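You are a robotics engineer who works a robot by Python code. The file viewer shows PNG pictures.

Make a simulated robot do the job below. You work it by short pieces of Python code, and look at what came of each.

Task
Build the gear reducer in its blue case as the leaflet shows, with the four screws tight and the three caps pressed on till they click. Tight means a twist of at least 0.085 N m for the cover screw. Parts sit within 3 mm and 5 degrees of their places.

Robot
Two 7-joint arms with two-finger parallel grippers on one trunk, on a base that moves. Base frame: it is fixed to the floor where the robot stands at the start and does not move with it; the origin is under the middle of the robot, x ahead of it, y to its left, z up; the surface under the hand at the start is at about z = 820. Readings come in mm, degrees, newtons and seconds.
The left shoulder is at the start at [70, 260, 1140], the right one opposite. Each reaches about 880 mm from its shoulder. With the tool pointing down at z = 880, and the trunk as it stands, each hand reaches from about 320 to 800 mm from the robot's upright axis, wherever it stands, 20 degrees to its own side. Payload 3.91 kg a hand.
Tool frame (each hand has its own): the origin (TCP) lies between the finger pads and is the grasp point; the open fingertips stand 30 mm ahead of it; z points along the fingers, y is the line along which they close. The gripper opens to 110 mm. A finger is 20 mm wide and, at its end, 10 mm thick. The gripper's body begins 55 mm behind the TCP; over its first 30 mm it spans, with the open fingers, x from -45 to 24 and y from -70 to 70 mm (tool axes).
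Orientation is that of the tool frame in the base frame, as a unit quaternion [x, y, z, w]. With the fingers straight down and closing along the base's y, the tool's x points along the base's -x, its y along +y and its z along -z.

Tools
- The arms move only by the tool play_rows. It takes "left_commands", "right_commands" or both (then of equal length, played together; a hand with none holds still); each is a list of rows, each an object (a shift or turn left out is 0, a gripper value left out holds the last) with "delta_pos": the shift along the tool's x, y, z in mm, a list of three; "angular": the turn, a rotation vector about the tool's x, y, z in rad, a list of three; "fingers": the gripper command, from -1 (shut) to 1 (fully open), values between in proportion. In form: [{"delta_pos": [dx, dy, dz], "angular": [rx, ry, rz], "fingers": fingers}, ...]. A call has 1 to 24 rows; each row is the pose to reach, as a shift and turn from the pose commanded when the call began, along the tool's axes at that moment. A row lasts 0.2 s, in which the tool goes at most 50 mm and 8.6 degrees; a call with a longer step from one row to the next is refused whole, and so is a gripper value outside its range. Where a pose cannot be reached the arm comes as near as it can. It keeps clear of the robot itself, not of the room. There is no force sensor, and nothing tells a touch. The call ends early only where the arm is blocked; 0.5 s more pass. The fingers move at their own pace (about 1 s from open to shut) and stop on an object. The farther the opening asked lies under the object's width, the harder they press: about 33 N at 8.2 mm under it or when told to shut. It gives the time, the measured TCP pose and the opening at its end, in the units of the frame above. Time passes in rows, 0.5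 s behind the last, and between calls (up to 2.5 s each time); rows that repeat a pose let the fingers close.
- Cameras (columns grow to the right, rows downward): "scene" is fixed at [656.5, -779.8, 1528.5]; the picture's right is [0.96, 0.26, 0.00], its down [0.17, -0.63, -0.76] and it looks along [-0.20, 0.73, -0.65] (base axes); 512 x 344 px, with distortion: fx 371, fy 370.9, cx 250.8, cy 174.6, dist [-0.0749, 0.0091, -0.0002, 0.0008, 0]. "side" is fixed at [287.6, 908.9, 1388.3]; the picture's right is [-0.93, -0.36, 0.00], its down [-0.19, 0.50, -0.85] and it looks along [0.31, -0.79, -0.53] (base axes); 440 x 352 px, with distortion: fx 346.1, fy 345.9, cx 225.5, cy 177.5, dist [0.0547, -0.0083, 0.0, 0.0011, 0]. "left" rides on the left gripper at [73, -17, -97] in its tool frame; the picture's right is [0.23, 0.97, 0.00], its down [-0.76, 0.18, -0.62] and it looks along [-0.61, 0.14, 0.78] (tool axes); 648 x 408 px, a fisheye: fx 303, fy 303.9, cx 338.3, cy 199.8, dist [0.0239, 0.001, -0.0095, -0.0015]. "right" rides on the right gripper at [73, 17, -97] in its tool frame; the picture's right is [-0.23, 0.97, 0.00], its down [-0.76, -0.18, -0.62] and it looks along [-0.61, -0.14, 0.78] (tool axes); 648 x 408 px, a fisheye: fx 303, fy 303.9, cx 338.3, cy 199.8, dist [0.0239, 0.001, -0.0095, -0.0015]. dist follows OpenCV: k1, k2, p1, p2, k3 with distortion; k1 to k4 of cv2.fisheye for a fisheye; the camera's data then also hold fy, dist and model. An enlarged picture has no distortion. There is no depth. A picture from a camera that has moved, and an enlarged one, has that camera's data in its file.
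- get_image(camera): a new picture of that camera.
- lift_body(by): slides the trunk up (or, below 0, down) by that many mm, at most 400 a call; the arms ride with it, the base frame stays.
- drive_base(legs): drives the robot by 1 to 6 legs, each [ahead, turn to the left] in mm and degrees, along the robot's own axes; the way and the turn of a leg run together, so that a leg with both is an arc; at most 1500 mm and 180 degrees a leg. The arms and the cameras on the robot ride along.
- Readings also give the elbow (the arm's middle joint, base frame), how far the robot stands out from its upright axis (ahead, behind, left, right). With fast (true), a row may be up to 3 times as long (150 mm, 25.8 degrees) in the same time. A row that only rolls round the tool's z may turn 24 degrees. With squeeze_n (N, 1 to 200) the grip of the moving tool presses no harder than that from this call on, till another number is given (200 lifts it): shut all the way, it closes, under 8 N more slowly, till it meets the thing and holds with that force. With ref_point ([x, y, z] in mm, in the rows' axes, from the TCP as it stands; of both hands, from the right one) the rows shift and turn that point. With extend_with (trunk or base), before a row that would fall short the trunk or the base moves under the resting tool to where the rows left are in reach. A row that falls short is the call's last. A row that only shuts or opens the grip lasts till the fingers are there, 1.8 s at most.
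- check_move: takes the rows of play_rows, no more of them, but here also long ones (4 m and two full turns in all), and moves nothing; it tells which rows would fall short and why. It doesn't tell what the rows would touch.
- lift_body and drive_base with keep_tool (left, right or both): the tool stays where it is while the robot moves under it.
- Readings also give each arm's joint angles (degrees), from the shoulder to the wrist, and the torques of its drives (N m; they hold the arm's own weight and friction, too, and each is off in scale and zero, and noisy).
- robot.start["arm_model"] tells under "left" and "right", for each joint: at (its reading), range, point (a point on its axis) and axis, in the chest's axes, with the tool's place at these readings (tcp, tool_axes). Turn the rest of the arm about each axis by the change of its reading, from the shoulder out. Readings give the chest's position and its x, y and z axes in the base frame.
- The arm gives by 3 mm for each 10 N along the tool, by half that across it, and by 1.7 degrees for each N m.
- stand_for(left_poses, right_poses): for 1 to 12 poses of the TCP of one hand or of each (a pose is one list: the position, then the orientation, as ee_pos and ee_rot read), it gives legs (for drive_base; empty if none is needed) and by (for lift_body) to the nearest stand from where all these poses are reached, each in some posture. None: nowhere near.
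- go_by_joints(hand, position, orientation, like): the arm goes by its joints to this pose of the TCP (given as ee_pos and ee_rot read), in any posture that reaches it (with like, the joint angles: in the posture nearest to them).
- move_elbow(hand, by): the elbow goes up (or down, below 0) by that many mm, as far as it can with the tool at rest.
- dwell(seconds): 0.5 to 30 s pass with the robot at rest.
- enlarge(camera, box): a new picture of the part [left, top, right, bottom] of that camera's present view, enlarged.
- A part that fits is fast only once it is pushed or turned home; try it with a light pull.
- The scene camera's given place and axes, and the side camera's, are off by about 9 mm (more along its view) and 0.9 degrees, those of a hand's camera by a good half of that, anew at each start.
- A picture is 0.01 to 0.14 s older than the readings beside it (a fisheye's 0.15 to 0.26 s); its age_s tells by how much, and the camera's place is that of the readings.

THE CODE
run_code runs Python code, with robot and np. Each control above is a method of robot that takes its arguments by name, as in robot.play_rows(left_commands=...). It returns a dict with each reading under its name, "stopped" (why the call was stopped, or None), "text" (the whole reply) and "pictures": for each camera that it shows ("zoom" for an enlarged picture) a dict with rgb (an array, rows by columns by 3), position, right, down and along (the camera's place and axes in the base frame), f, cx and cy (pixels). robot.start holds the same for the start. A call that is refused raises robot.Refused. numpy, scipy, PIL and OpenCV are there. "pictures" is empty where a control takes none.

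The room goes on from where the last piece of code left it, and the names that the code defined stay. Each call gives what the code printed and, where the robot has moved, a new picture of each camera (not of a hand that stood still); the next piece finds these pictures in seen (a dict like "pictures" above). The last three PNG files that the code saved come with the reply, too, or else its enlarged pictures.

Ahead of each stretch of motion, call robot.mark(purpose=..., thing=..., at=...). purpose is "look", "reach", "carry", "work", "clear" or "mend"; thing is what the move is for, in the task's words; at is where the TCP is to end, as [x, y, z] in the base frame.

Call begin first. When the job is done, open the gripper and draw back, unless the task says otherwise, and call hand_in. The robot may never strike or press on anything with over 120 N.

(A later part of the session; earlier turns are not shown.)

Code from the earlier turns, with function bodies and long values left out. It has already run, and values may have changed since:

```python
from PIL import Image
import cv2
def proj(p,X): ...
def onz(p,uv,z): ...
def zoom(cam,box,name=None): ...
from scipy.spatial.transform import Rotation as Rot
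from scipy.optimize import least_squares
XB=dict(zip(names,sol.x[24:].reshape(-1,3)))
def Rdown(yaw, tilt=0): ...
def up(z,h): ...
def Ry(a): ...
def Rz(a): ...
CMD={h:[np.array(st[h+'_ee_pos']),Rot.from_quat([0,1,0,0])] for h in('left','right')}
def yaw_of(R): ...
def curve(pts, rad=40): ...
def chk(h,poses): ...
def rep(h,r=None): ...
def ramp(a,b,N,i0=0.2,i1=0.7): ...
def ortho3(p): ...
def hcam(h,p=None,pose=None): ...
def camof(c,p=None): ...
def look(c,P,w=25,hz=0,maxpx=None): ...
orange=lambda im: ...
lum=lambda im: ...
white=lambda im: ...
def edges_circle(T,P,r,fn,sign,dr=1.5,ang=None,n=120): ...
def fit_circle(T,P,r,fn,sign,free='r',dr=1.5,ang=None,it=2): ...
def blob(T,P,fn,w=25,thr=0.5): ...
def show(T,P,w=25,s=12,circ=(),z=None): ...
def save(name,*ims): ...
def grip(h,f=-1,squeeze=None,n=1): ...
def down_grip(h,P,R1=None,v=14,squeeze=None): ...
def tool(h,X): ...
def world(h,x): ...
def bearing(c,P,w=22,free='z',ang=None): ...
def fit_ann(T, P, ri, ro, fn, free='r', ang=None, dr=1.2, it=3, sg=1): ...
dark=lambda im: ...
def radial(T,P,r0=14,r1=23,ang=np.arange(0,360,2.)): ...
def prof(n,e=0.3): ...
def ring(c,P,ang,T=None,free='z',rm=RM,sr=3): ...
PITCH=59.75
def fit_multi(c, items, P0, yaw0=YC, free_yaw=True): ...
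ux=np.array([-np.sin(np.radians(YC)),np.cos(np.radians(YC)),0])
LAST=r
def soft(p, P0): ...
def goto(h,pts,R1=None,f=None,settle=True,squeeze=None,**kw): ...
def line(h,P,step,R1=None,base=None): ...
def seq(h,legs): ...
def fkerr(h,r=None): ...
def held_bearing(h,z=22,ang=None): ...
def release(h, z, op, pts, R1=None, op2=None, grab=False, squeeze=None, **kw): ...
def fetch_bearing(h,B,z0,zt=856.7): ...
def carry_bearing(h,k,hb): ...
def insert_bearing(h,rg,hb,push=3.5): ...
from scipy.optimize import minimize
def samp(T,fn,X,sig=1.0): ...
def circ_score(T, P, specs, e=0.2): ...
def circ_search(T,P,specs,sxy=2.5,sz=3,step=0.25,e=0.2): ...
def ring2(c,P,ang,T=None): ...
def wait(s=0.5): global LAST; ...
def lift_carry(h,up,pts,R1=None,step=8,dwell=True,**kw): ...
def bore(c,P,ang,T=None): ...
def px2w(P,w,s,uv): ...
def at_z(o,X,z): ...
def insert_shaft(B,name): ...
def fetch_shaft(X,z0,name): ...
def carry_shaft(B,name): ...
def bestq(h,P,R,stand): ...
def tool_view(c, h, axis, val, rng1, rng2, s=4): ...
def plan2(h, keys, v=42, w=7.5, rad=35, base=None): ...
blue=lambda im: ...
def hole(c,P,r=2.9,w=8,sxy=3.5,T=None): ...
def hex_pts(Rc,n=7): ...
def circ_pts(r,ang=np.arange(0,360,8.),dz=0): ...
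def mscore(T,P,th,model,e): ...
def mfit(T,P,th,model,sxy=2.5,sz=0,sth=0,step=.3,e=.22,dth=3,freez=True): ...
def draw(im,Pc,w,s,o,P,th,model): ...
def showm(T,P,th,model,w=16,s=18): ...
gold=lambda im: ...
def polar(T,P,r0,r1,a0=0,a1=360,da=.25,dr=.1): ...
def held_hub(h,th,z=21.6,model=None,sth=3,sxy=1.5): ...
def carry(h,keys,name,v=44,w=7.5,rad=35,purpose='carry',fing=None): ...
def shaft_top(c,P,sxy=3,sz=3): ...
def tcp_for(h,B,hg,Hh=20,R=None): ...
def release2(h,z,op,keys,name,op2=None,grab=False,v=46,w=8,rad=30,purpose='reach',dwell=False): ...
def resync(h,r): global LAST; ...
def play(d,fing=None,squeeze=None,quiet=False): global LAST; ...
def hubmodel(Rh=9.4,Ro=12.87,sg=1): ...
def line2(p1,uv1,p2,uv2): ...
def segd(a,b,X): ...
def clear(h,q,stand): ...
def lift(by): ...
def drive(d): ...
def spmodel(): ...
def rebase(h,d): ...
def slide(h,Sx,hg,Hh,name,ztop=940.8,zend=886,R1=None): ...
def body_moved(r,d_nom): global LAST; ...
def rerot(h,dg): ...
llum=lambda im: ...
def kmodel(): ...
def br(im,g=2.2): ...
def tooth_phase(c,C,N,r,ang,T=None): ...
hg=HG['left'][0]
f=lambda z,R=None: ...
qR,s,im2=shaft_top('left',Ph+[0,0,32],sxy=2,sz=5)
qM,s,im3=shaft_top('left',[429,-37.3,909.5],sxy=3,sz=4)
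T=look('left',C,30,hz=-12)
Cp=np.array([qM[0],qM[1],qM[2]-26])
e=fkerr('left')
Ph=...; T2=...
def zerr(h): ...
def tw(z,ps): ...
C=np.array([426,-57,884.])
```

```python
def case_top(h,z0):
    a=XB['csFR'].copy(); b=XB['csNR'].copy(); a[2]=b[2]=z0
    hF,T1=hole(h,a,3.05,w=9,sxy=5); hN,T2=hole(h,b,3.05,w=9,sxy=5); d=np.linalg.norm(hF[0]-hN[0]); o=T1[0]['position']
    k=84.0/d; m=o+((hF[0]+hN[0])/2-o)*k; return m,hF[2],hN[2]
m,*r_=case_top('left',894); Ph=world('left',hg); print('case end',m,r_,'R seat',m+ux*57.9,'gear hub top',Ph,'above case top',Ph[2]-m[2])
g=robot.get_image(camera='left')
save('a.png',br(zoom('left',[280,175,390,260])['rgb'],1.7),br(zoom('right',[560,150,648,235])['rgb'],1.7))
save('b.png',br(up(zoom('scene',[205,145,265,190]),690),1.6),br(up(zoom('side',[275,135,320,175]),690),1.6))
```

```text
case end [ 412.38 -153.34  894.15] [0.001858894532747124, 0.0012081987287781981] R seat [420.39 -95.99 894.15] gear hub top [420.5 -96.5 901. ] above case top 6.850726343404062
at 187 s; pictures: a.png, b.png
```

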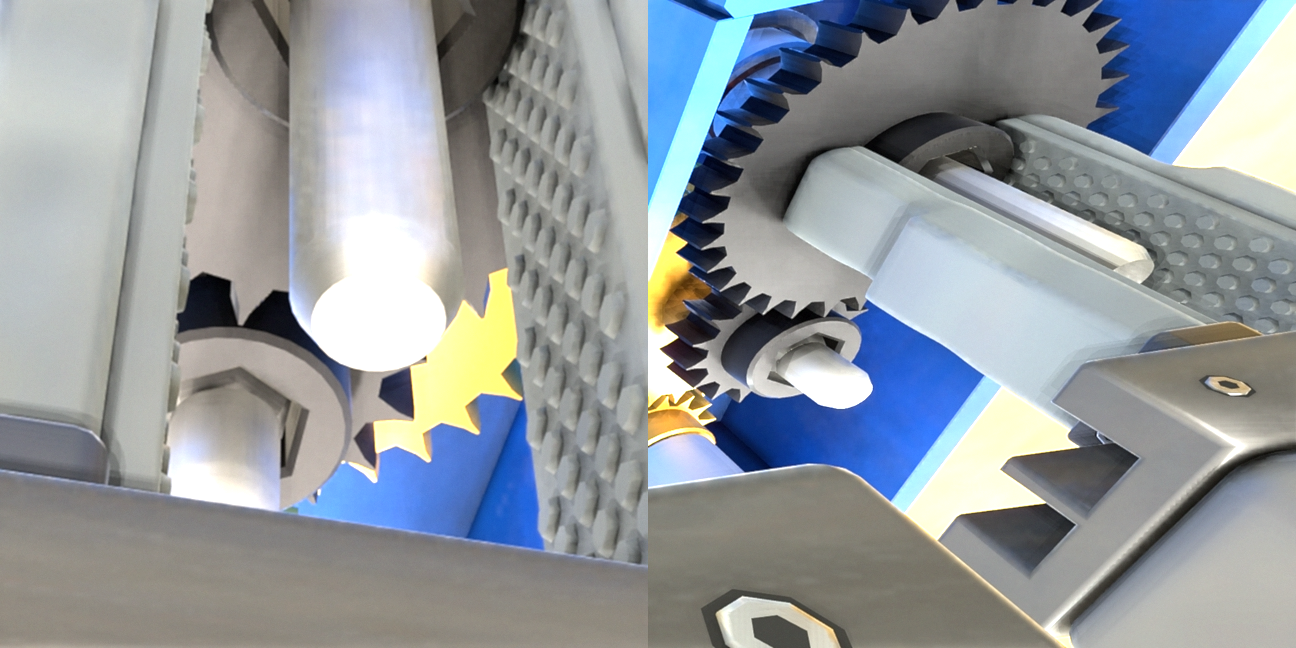

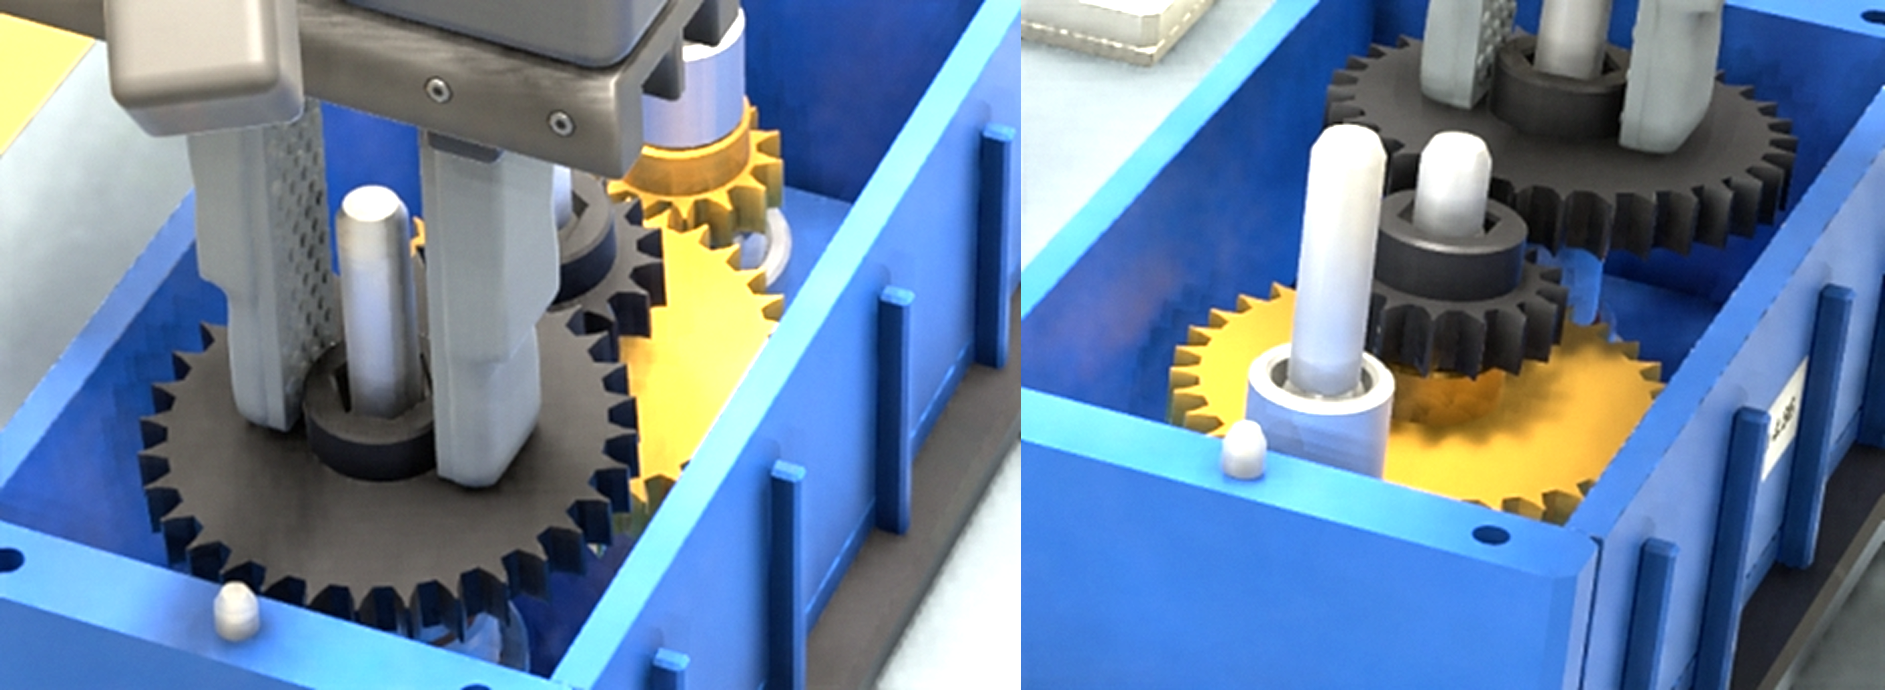

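```python
def teeth_model(N,rr,rt,ang0,ang1,wroot,wtip=.25):
    # flanks of the top face, tooth at angle 0
    X=[];Nn=[]
    for k in range(N):
        a=360*k/N
        if not((a-ang0)%360<=(ang1-ang0)): continue
        Rk=Rz(np.radians(a))
        for sg in(-1,1):
            p0=np.array([rr,sg*wroot/2,0]);p1=np.array([rt,sg*wtip,0]); t=(p1-p0)/np.linalg.norm(p1-p0); nn=np.array([-t[1],t[0],0])*sg
            for s_ in(.15,.35,.55): X.append(Rk@(p0+(p1-p0)*s_)); Nn.append(Rk@nn)
        Rk=Rz(np.radians(a+180/N))
        for y in(-.6,.6): X.append(Rk@np.array([rr,y,0])); Nn.append(Rk@np.array([1,0,0]))
    return np.array(X),np.array(Nn)
Cp=np.array([429,-37.3,885.5]); Cb=np.array([420.5,-96.5,894.5])
ims=[]
for c in('right','scene','side'):
    T=look(c,Cp,28); ims.append(br(show(T,Cp,w=28,s=9),2))
save('a.png',*ims)
ims=[]
for c in('right','scene'):
    T=look(c,Cb,48,maxpx=90); ims.append(br(show(T,Cb,w=48,s=8),2))
save('b.png',*ims)
C=np.array([429.3,-37.3,892.3]); T=look('left',C,22); save('c.png',br(show(T,C,w=25,s=14),1.8))
```

```text
at 187 s; pictures: a.png, b.png, c.png
```

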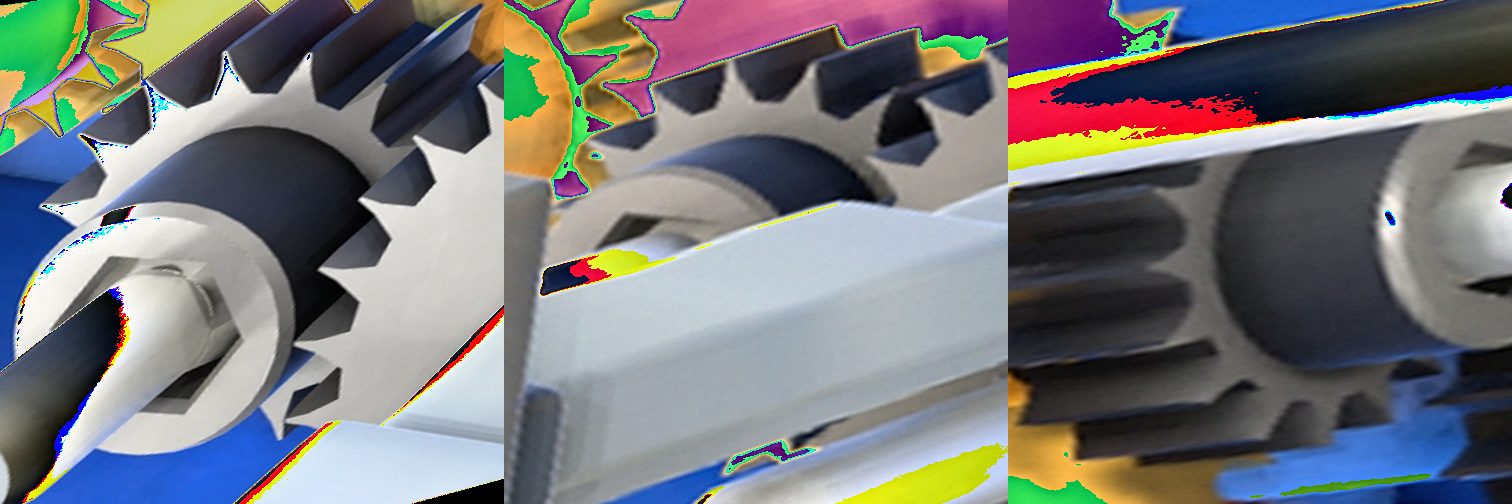

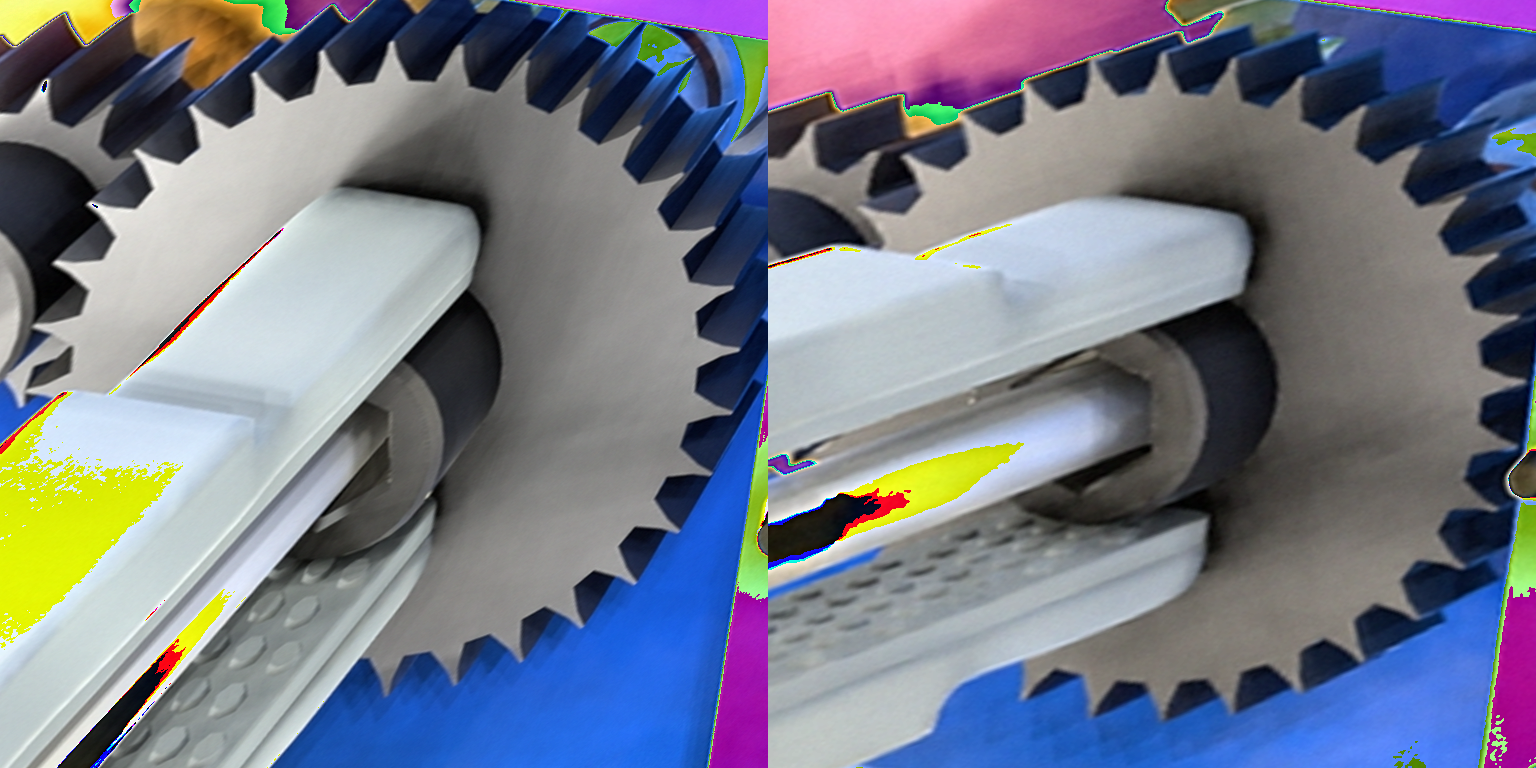

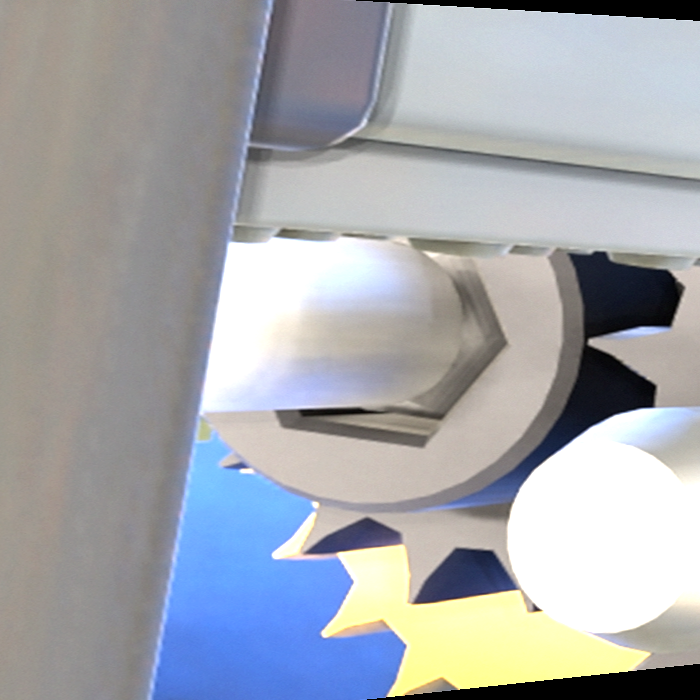

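```python
def br(im,g=2.2): return np.clip(im.astype(float)*g,0,255).astype(np.uint8)
robot.mark(purpose='mend',thing='unload the small black gear',at=list(f(889)))
play({'left':[tw(885,80.3),tw(889,80.3)]}); wait()
m,*r_=case_top('left',895.5); Ph=world('left',hg); print('R seat',m+ux*57.9,'gear hub top',Ph,'above case top',Ph[2]-m[2])
C=m+ux*(57.9+PITCH)+[0,0,-1.8]; T=look('left',C,22)
ims=[br(show(T,C,w=25,s=12),1.8)]
Cp=np.array([429,-37.3,885.5]); T=look('right',Cp,28); ims.append(br(show(T,Cp,w=28,s=10),2.))
save('a.png',*ims)
save('b.png',br(up(zoom('scene',[205,145,265,190]),690),1.4),br(up(zoom('side',[275,135,320,175]),690),1.4))
```

```text
left t 187.6 pos [420.3 -95.2 929.7] err [-0.3  1.  -0.3] rot err [-0.25 -0.06  0.37] open 26.2 q [98.4, -17.7, -116.0, 88.6, -61.3, 8.5, -82.6] chest [2.2, -0.3, 1262.5]
R seat [419.95 -97.19 897.97] gear hub top [420.5 -96.5 909. ] above case top 11.02726849203782
at 188 s; pictures: scene, left, side, a.png, b.png
```

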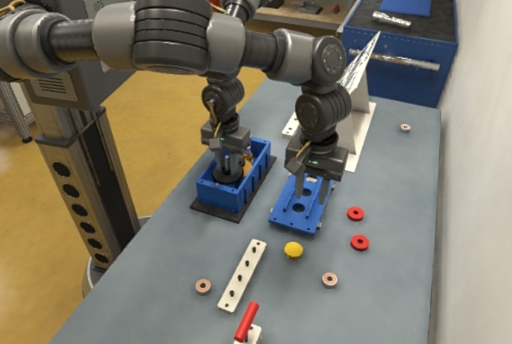

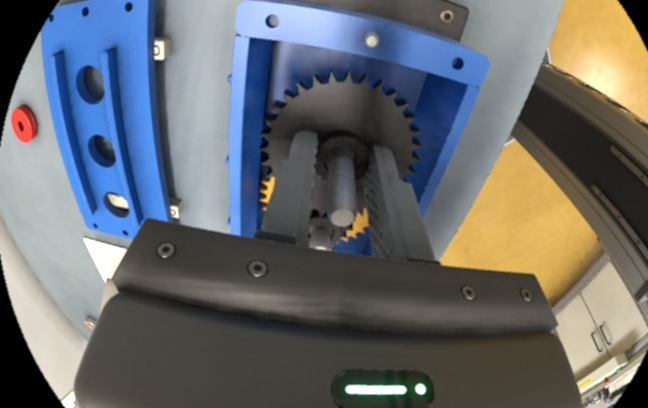

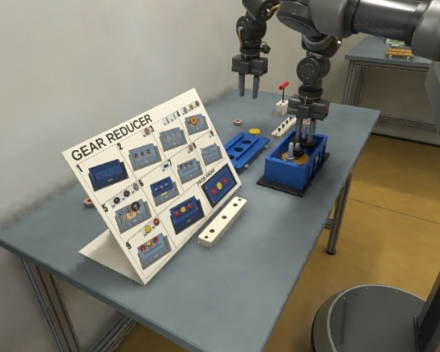

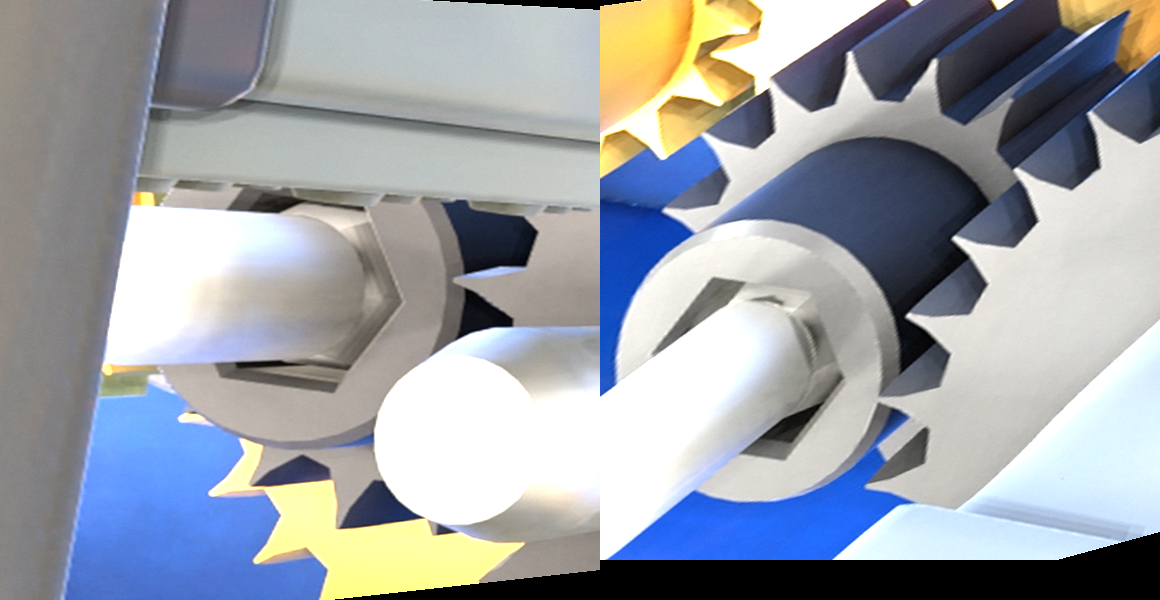

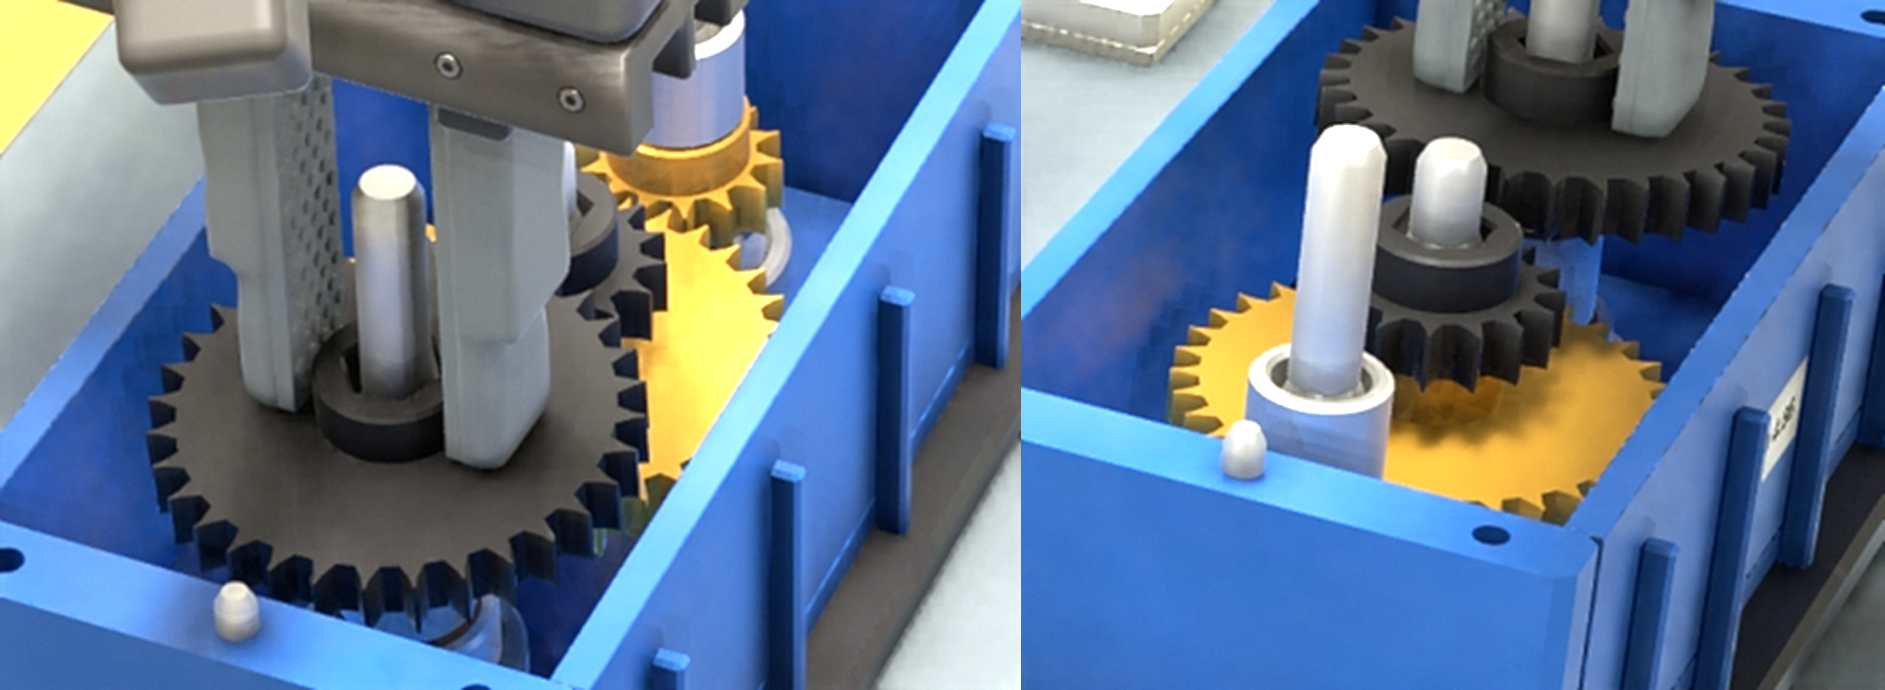

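```python
Sx=[419.9,-97.8]
robot.mark(purpose='work',thing='mesh the big black gear',at=list(f(874)))
play({'left':[tw(888.5,83.4),tw(887,83.4),tw(885.5,83.4),tw(884,83.4),tw(882.5,83.4),tw(881,83.4)]}); e=zerr('left'); print(e)
if e<1.8:
    play({'left':seq('left',[(f(872.5),3)])}); print(zerr('left'))
wait(); m,*r_=case_top('left',896); Ph=world('left',hg); print('R seat',m+ux*57.9,'gear hub top',Ph,'above case top',Ph[2]-m[2])
save('b.png',br(up(zoom('scene',[205,145,265,190]),690),1.4),br(up(zoom('side',[275,135,320,175]),690),1.4))
```

```text
left t 189.6 pos [420.4 -98.3 924.3] err [ 0.5 -0.8  2.3] rot err [ 0.39 -0.27  0.28] open 26.2 q [97.7, -18.6, -116.1, 87.3, -62.2, 8.5, -80.0] chest [2.1, 0.2, 1262.0]
2.6313391036653684
R seat [420.39 -96.67 894.65] gear hub top [419.9 -97.8 901. ] above case top 6.352130513500811
at 190 s; pictures: scene, left, side, b.png
```

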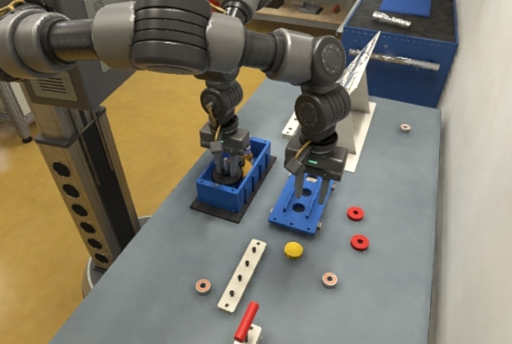

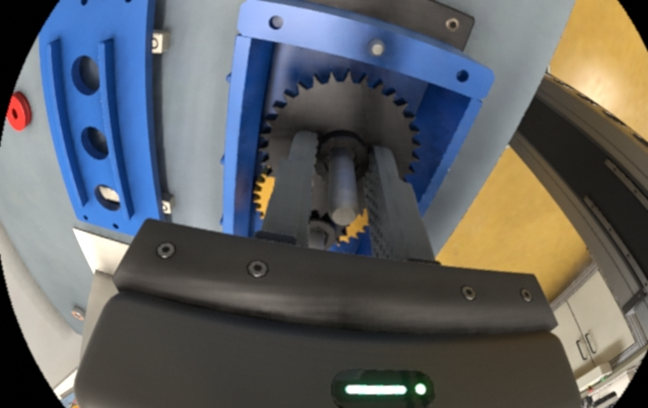

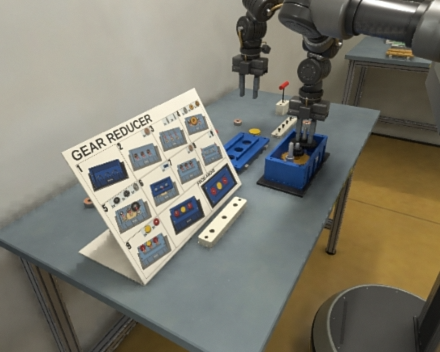

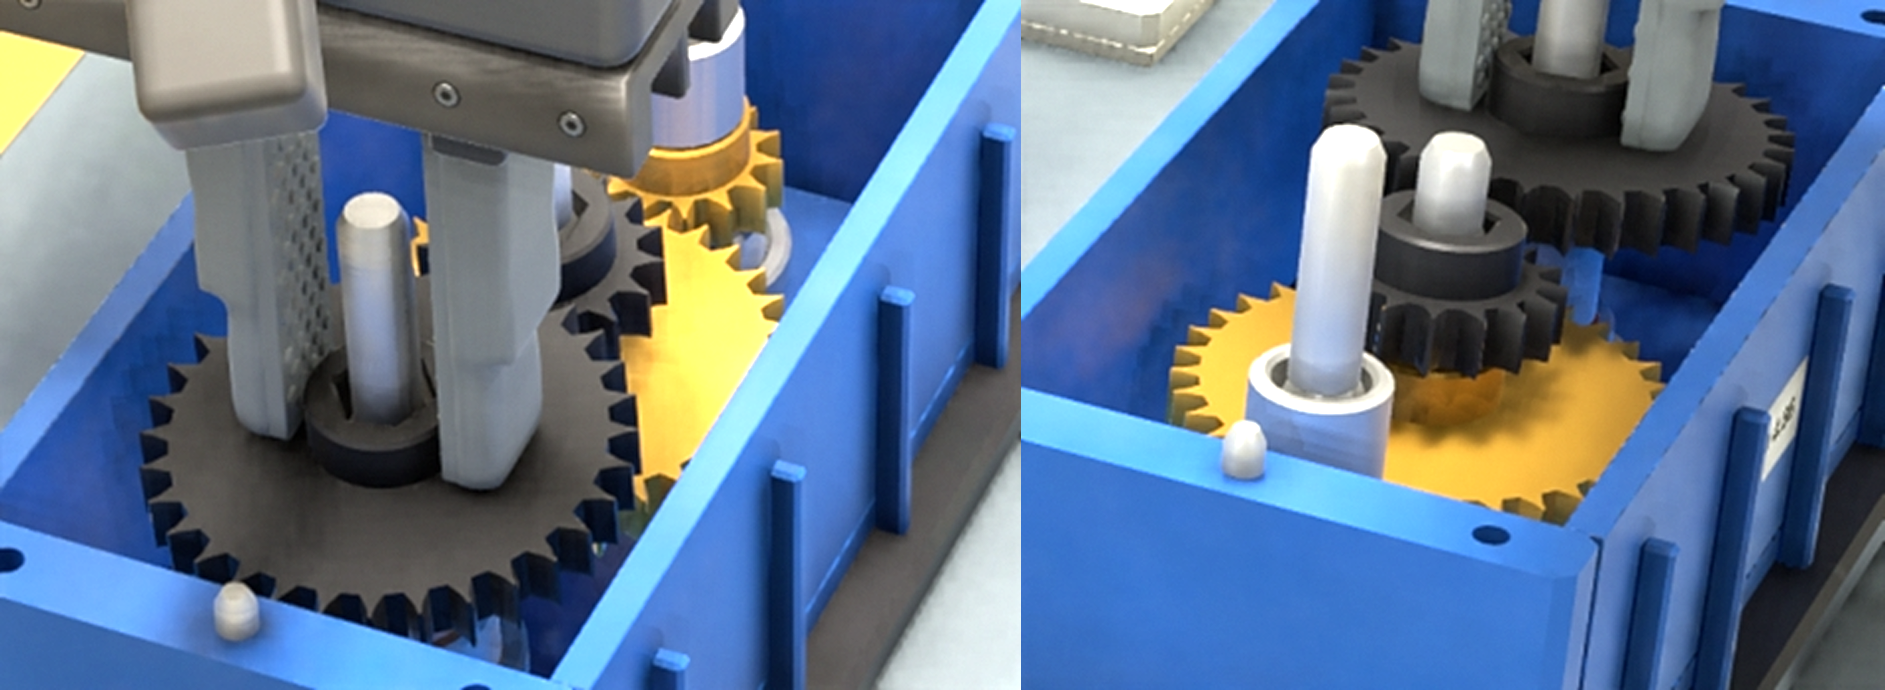

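```python
Sx=[419.9,-98.6]
robot.mark(purpose='mend',thing='unload the small black gear',at=list(f(888)))
play({'left':[tw(885,83),tw(888.3,82.5)]}); wait()
m,*r_=case_top('left',897.5); Ph=world('left',hg); print('R seat',m+ux*57.9,'M seat',m+ux*(57.9+PITCH),'gear hub top',Ph,'above case top',Ph[2]-m[2])
C=m+ux*(57.9+PITCH)+[0.9,0.5,-1.8]; T=look('left',C,20)
hx,hn=hex_pts(9.4,9); wn=hn@Rz(np.radians(21.3)).T; wx=hx@Rz(np.radians(21.3)).T
sel=((wn[:,1]<-.3)&(wx[:,0]<6.5))|((wn[:,0]<-.9))
mP=[(hx[sel],hn[sel],llum,0,1),(*circ_pts(12.87,np.r_[np.arange(130,200,3.),np.arange(235,290,3.)]-21.3),llum,0,1)]
for fz in(False,True):
    Pp,tp,sc=mfit(T,C,21.3,mP,sxy=1.5,sth=3,dth=1.5,freez=fz,e=.15); print(Pp,tp,sc)
    if not fz: im1=br(showm(T,Pp,tp,mP,w=20,s=16),1.7); Pp0,tp0=Pp,tp
Tb=look('left',Ph-[0,0,10],46,maxpx=140); pol=polar(Tb,Ph-[0,0,10],35,46,da=.125,a0=160,a1=340)
hg2,t2,sc,im2=held_hub('left',82.5-82.05,z=21,model=[(*circ_pts(12.87,np.arange(180,350,4.)),llum,0,1),(*hex_pts(9.4),llum,0,.5)],sxy=1); print(hg2,t2,sc)
save('a.png',im1,br(im2,1.7)); Image.fromarray(br(pol,1.7)).save('b.png')
```

```text
left t 191.2 pos [420.2 -97.9 928.3] err [ 0.3  0.4 -1. ] rot err [0.01 0.16 0.28] open 26.2 q [98.2, -18.2, -115.7, 87.9, -62.0, 8.9, -80.8] chest [2.9, 0.0, 1262.6]
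R seat [420.49 -97.26 897.2 ] M seat [428.75 -38.09 897.2 ] gear hub top [419.9 -98.6 908.3] above case top 11.101951178639297
[429.47 -37.34 895.4 ] 22.76 5.32
[429.53 -37.82 895.9 ] 22.8 5.34
[ 2.19 -0.1  19.47] 1.25 3.52
at 192 s; pictures: scene, left, side, a.png, b.png
```

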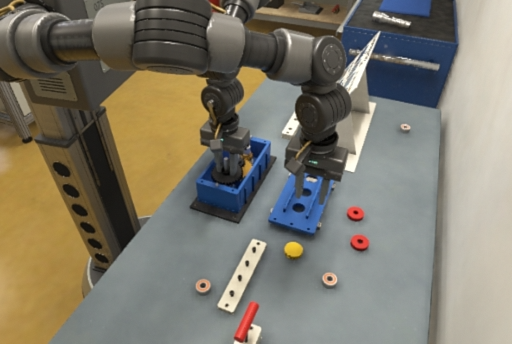

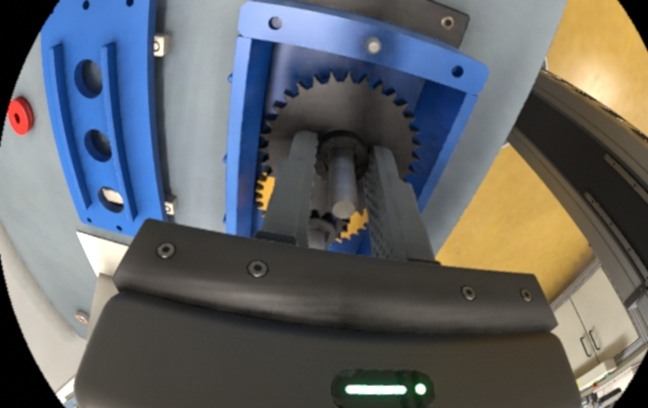

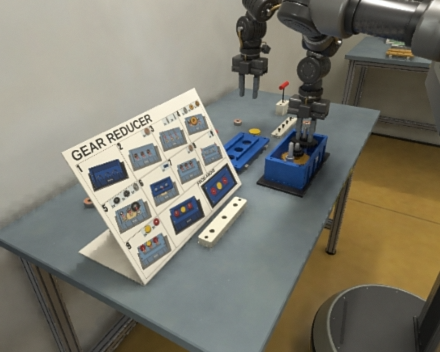

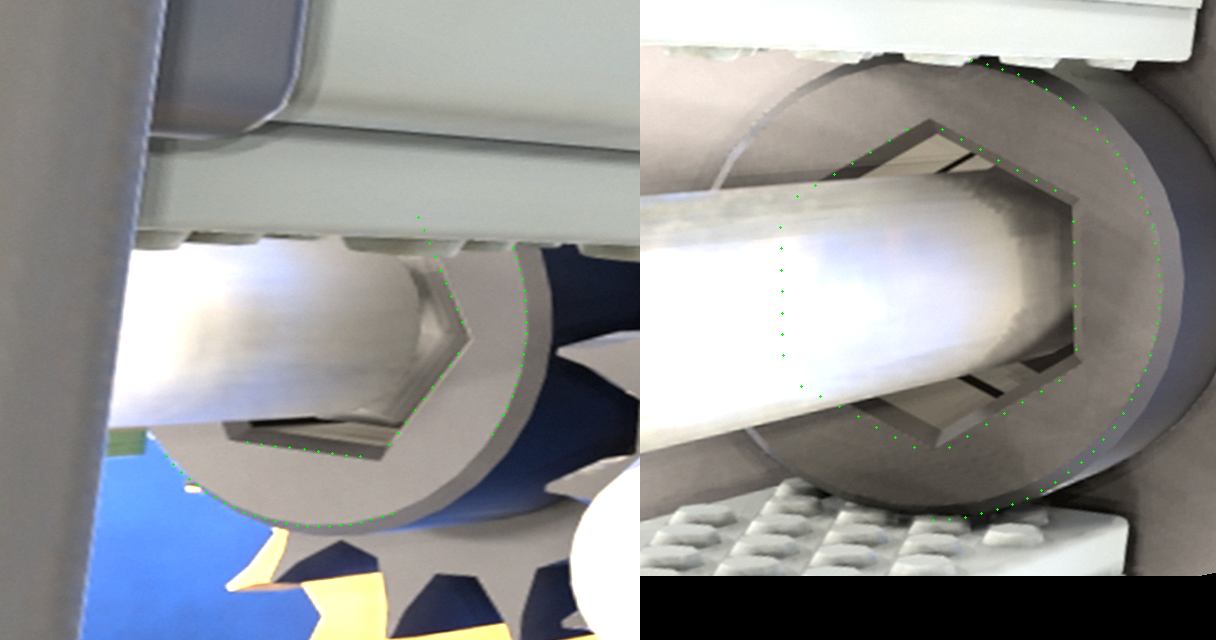

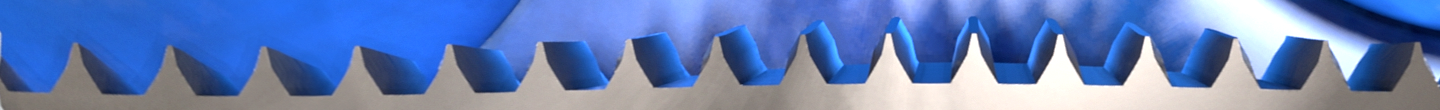

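```python
def score6(T,P,R,model,e):
    s=0
    for X,Nn,fn,sg,wt in model:
        Xw=P+X@R.T; Nw=Nn@R.T; g=samp(T,fn,Xw+Nw*e)-samp(T,fn,Xw-Nw*e); g=g*sg if sg else np.abs(g)
        s+=wt*np.mean(np.sign(g)*np.sqrt(np.abs(g)))
    return s
def fit6(views,P,rv,th,scales=(.5,.25,.14),tries=6):
    # views: [(T,model)]; rv: tilt about base x,y (deg)
    v0=np.r_[P,rv,th]; rng=np.random.default_rng(0); best_=None
    RR=lambda v:Rot.from_rotvec(np.radians([v[3],v[4],0])).as_matrix()@Rz(np.radians(v[5]))
    for t in range(tries):
        v=v0+(rng.normal(size=6)*[.4,.4,.6,1,.5,.5] if t else 0)
        for e in scales:
            so=minimize(lambda v:-sum(score6(T,v[:3],RR(v),m,e) for T,m in views),v,method='Nelder-Mead',options=dict(initial_simplex=v+np.vstack([np.zeros(6),np.diag([1,1,1.5,2,2,1.5])*e]),xatol=.01,fatol=1e-3,maxiter=600)); v=so.x
        if best_ is None or so.fun<best_[0]: best_=(so.fun,v)
    return best_[1],RR(best_[1]),-best_[0]
def overlay(T,P,R,model,g=1.6):
    im=br(T[0]['rgb'],g).copy()
    for X,*_ in model:
        for uv in proj(T[0],P+X@R.T): cv2.circle(im,(int(round(uv[0])),int(round(uv[1]))),1,(0,255,0),-1)
    return im
tx,tn=teeth_model(32,37.0,42.0,175,345,4.6,.2); tx=tx-[0,0,10]
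hx,hn=hex_pts(9.4,7); sel=hn[:,1]<.4; sel&=~((hx[:,1]>3))
mB=[(tx,tn,llum,0,2),(hx[sel],hn[sel],llum,0,1),(*circ_pts(12.87,np.arange(200,340,4.)),llum,0,1)]
Tb=look('left',Ph-[0,0,10],45)
v,Rb,sc=fit6([(Tb,mB)],Ph+[0,-.5,0],[5,-.7],1.0); print(v,sc,'in tool',tool('left',v[:3]))
save('a.png',overlay(Tb,v[:3],Rb,mB))
```

```text
[419.76 -99.21 908.27   4.38  -1.55   0.23] 12.080305999795913 in tool [ 0.93  0.06 21.03]
at 192 s; pictures: a.png
```

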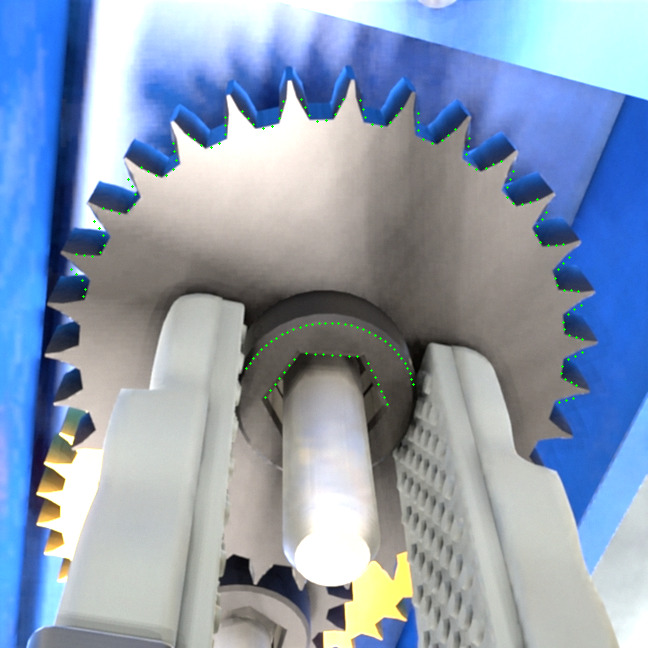

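```python
tips=[(72,449),(53,403),(46,356),(48,303),(61,251),(88,203),(124,157),(171,120),(228,94),(290,80),(351,79),(412,90),(468,115),(516,151),(554,195),(580,243),(594,293),(597,341),(590,393),(573,438)]
t=Tb[0]; X0_=onz(t,tips,Ph[2]-10); a0=np.degrees(np.arctan2(X0_[:,1]-Ph[1],X0_[:,0]-Ph[0])); print(a0)
far=[(252,585),(303,590)]; Xf=onz(t,far,Ph[2]-7); af=np.degrees(np.arctan2(Xf[:,1]-Ph[1],Xf[:,0]-Ph[0])); print(af)
idx=np.round((np.r_[a0[9]+11.25*-(np.arange(20)-9),af]-1)/11.25)
uv=np.array(tips+far,float)
def gp(v): return Rot.from_rotvec(np.radians([v[3],v[4],0])).as_matrix()@Rz(np.radians(v[5]))
def fr(v):
    a=np.radians(idx*11.25); X=v[:3]+np.c_[v[6]*np.cos(a),v[6]*np.sin(a),-10+0*a]@gp(v).T
    return np.r_[(proj(t,X)-uv).ravel(),(v[6]-42.0)*10]
so=least_squares(fr,np.r_[Ph,4,0,1,42],loss='soft_l1'); v=so.x; print(v,np.sqrt(np.mean(so.fun**2)),tool('left',v[:3]))
Rb=gp(v); save('a.png',overlay(Tb,v[:3],Rb,mB))
```

```text
[  23.89   11.96    0.71  -11.41  -23.05  -34.4   -45.72  -56.64  -67.59
  -78.42  -88.73  -99.32 -110.15 -121.28 -132.74 -144.17 -155.63 -166.71
 -179.21  169.18]
[78.69 91.04]
[419.97 -99.17 907.2    5.39   0.13   0.64  42.  ] 0.9628493423701009 [ 0.86 -0.14 22.1 ]
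at 192 s; pictures: a.png
```

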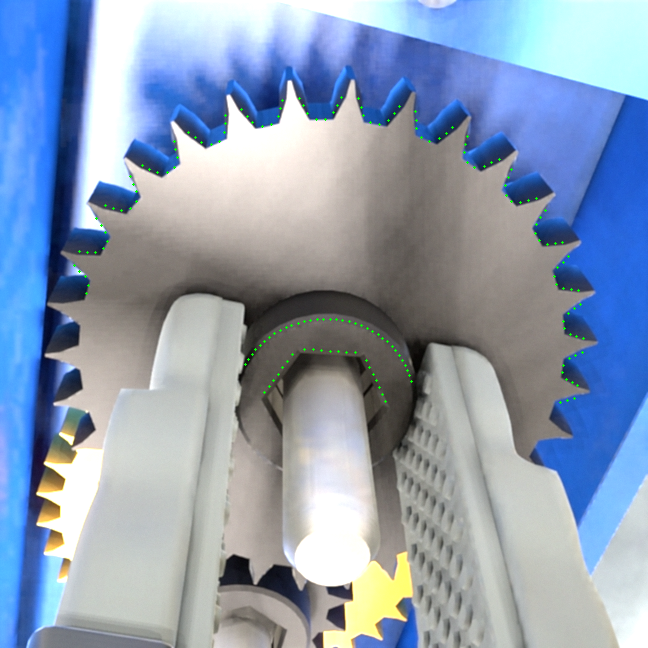

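```python
v[3]=5.1; v[4]=-.5; Rb=gp(v); ob=np.array([419.9,-98.2,897.6])+Rb@[0,0,-10]
GT=(tool('left',ob),CMD['left'][1].inv()*Rot.from_matrix(Rb))
def gpose(o,th):
    R=Rot.from_euler('z',th,degrees=True)*GT[1].inv(); return (np.array(o,float)-R.apply(GT[0]),R)
print(gpose([420.3,-98.6,888],.25)[0],CMD['left'][0])
O=[420.3,-98.6]
p=[gpose([420.1,-98,888],.4),gpose(O+[887.5],.25),gpose(O+[886.5],.25)]
for z,dt in((885.7,-.9),(885,.9),(884.3,-.9),(883.6,.9),(882.8,-.5),(882,0)): p.append(gpose(O+[z],.25+dt))
robot.mark(purpose='work',thing='mesh the big black gear',at=list(gpose(O+[874],0)[0]))
play({'left':p}); wait(); print(zerr('left'))
m,*r_=case_top('left',896.5); print('R seat',m+ux*57.9)
save('b.png',br(up(zoom('scene',[205,145,265,190]),690),1.4),br(up(zoom('side',[275,135,320,175]),690),1.4))
```

```text
[420.63 -95.89 929.58] [419.94 -98.3  929.3 ]
left t 193.7 pos [420.7 -95.8 922.6] err [ 0.1  0.1 -1. ] rot err [0.28 0.29 0.08] open 26.2 q [96.6, -14.1, -115.0, 91.1, -58.2, 5.2, -82.1] chest [2.8, -0.1, 1262.6]
-0.19636816240142707
R seat [420.3  -97.53 897.27]
at 194 s; pictures: scene, left, side, b.png
```

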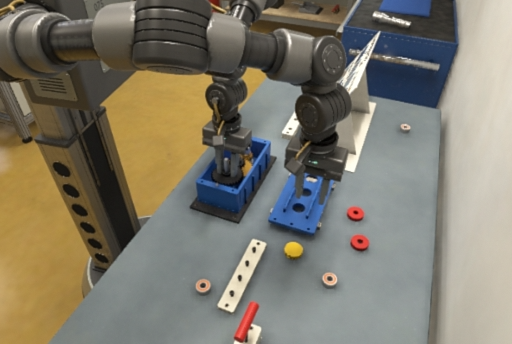

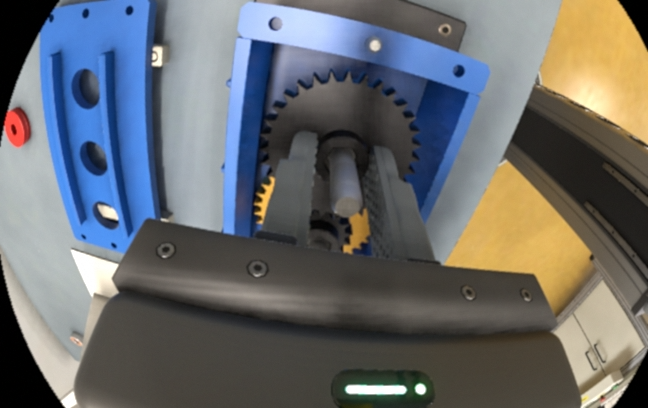

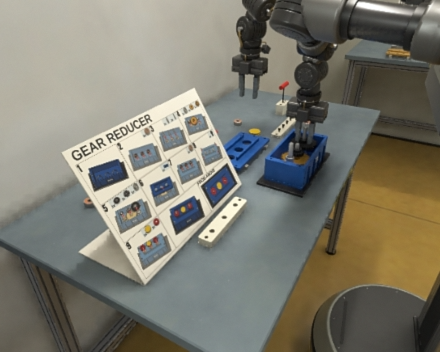

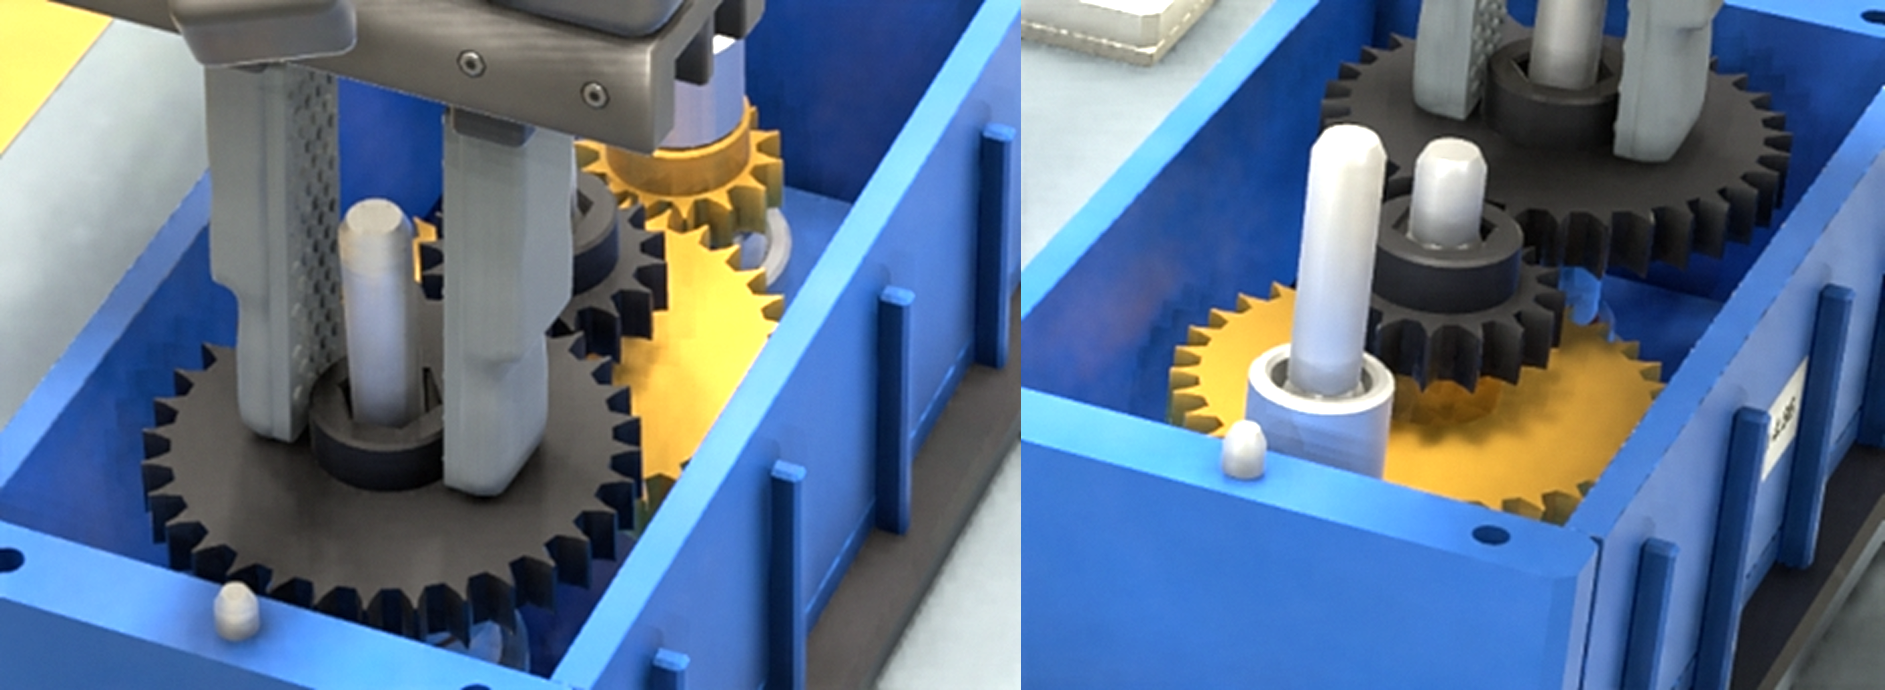

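```python
p=[gpose([420.3,y,z],.25) for y,z in((-98.5,880),(-98.3,878),(-98.0,876),(-97.7,874.3),(-97.6,872.8))]
play({'left':p}); wait(); print(zerr('left'))
m,*r_=case_top('left',895); print('R seat',m+ux*57.9,'hub top above case top',892.8-m[2])
save('b.png',br(up(zoom('scene',[205,145,265,190]),690),1.4),br(up(zoom('side',[275,135,320,175]),690),1.4))
```

```text
left t 195.4 pos [422.2 -94.2 918.6] err [1.6 0.7 4.2] rot err [0.18 0.06 0.26] open 26.2 q [96.0, -14.2, -115.5, 90.7, -58.1, 4.8, -82.3] chest [2.3, 0.6, 1261.4]
3.6550632099966833
R seat [420.26 -97.52 893.27] hub top above case top -0.4711094447325195
at 196 s; pictures: scene, left, side, b.png
```

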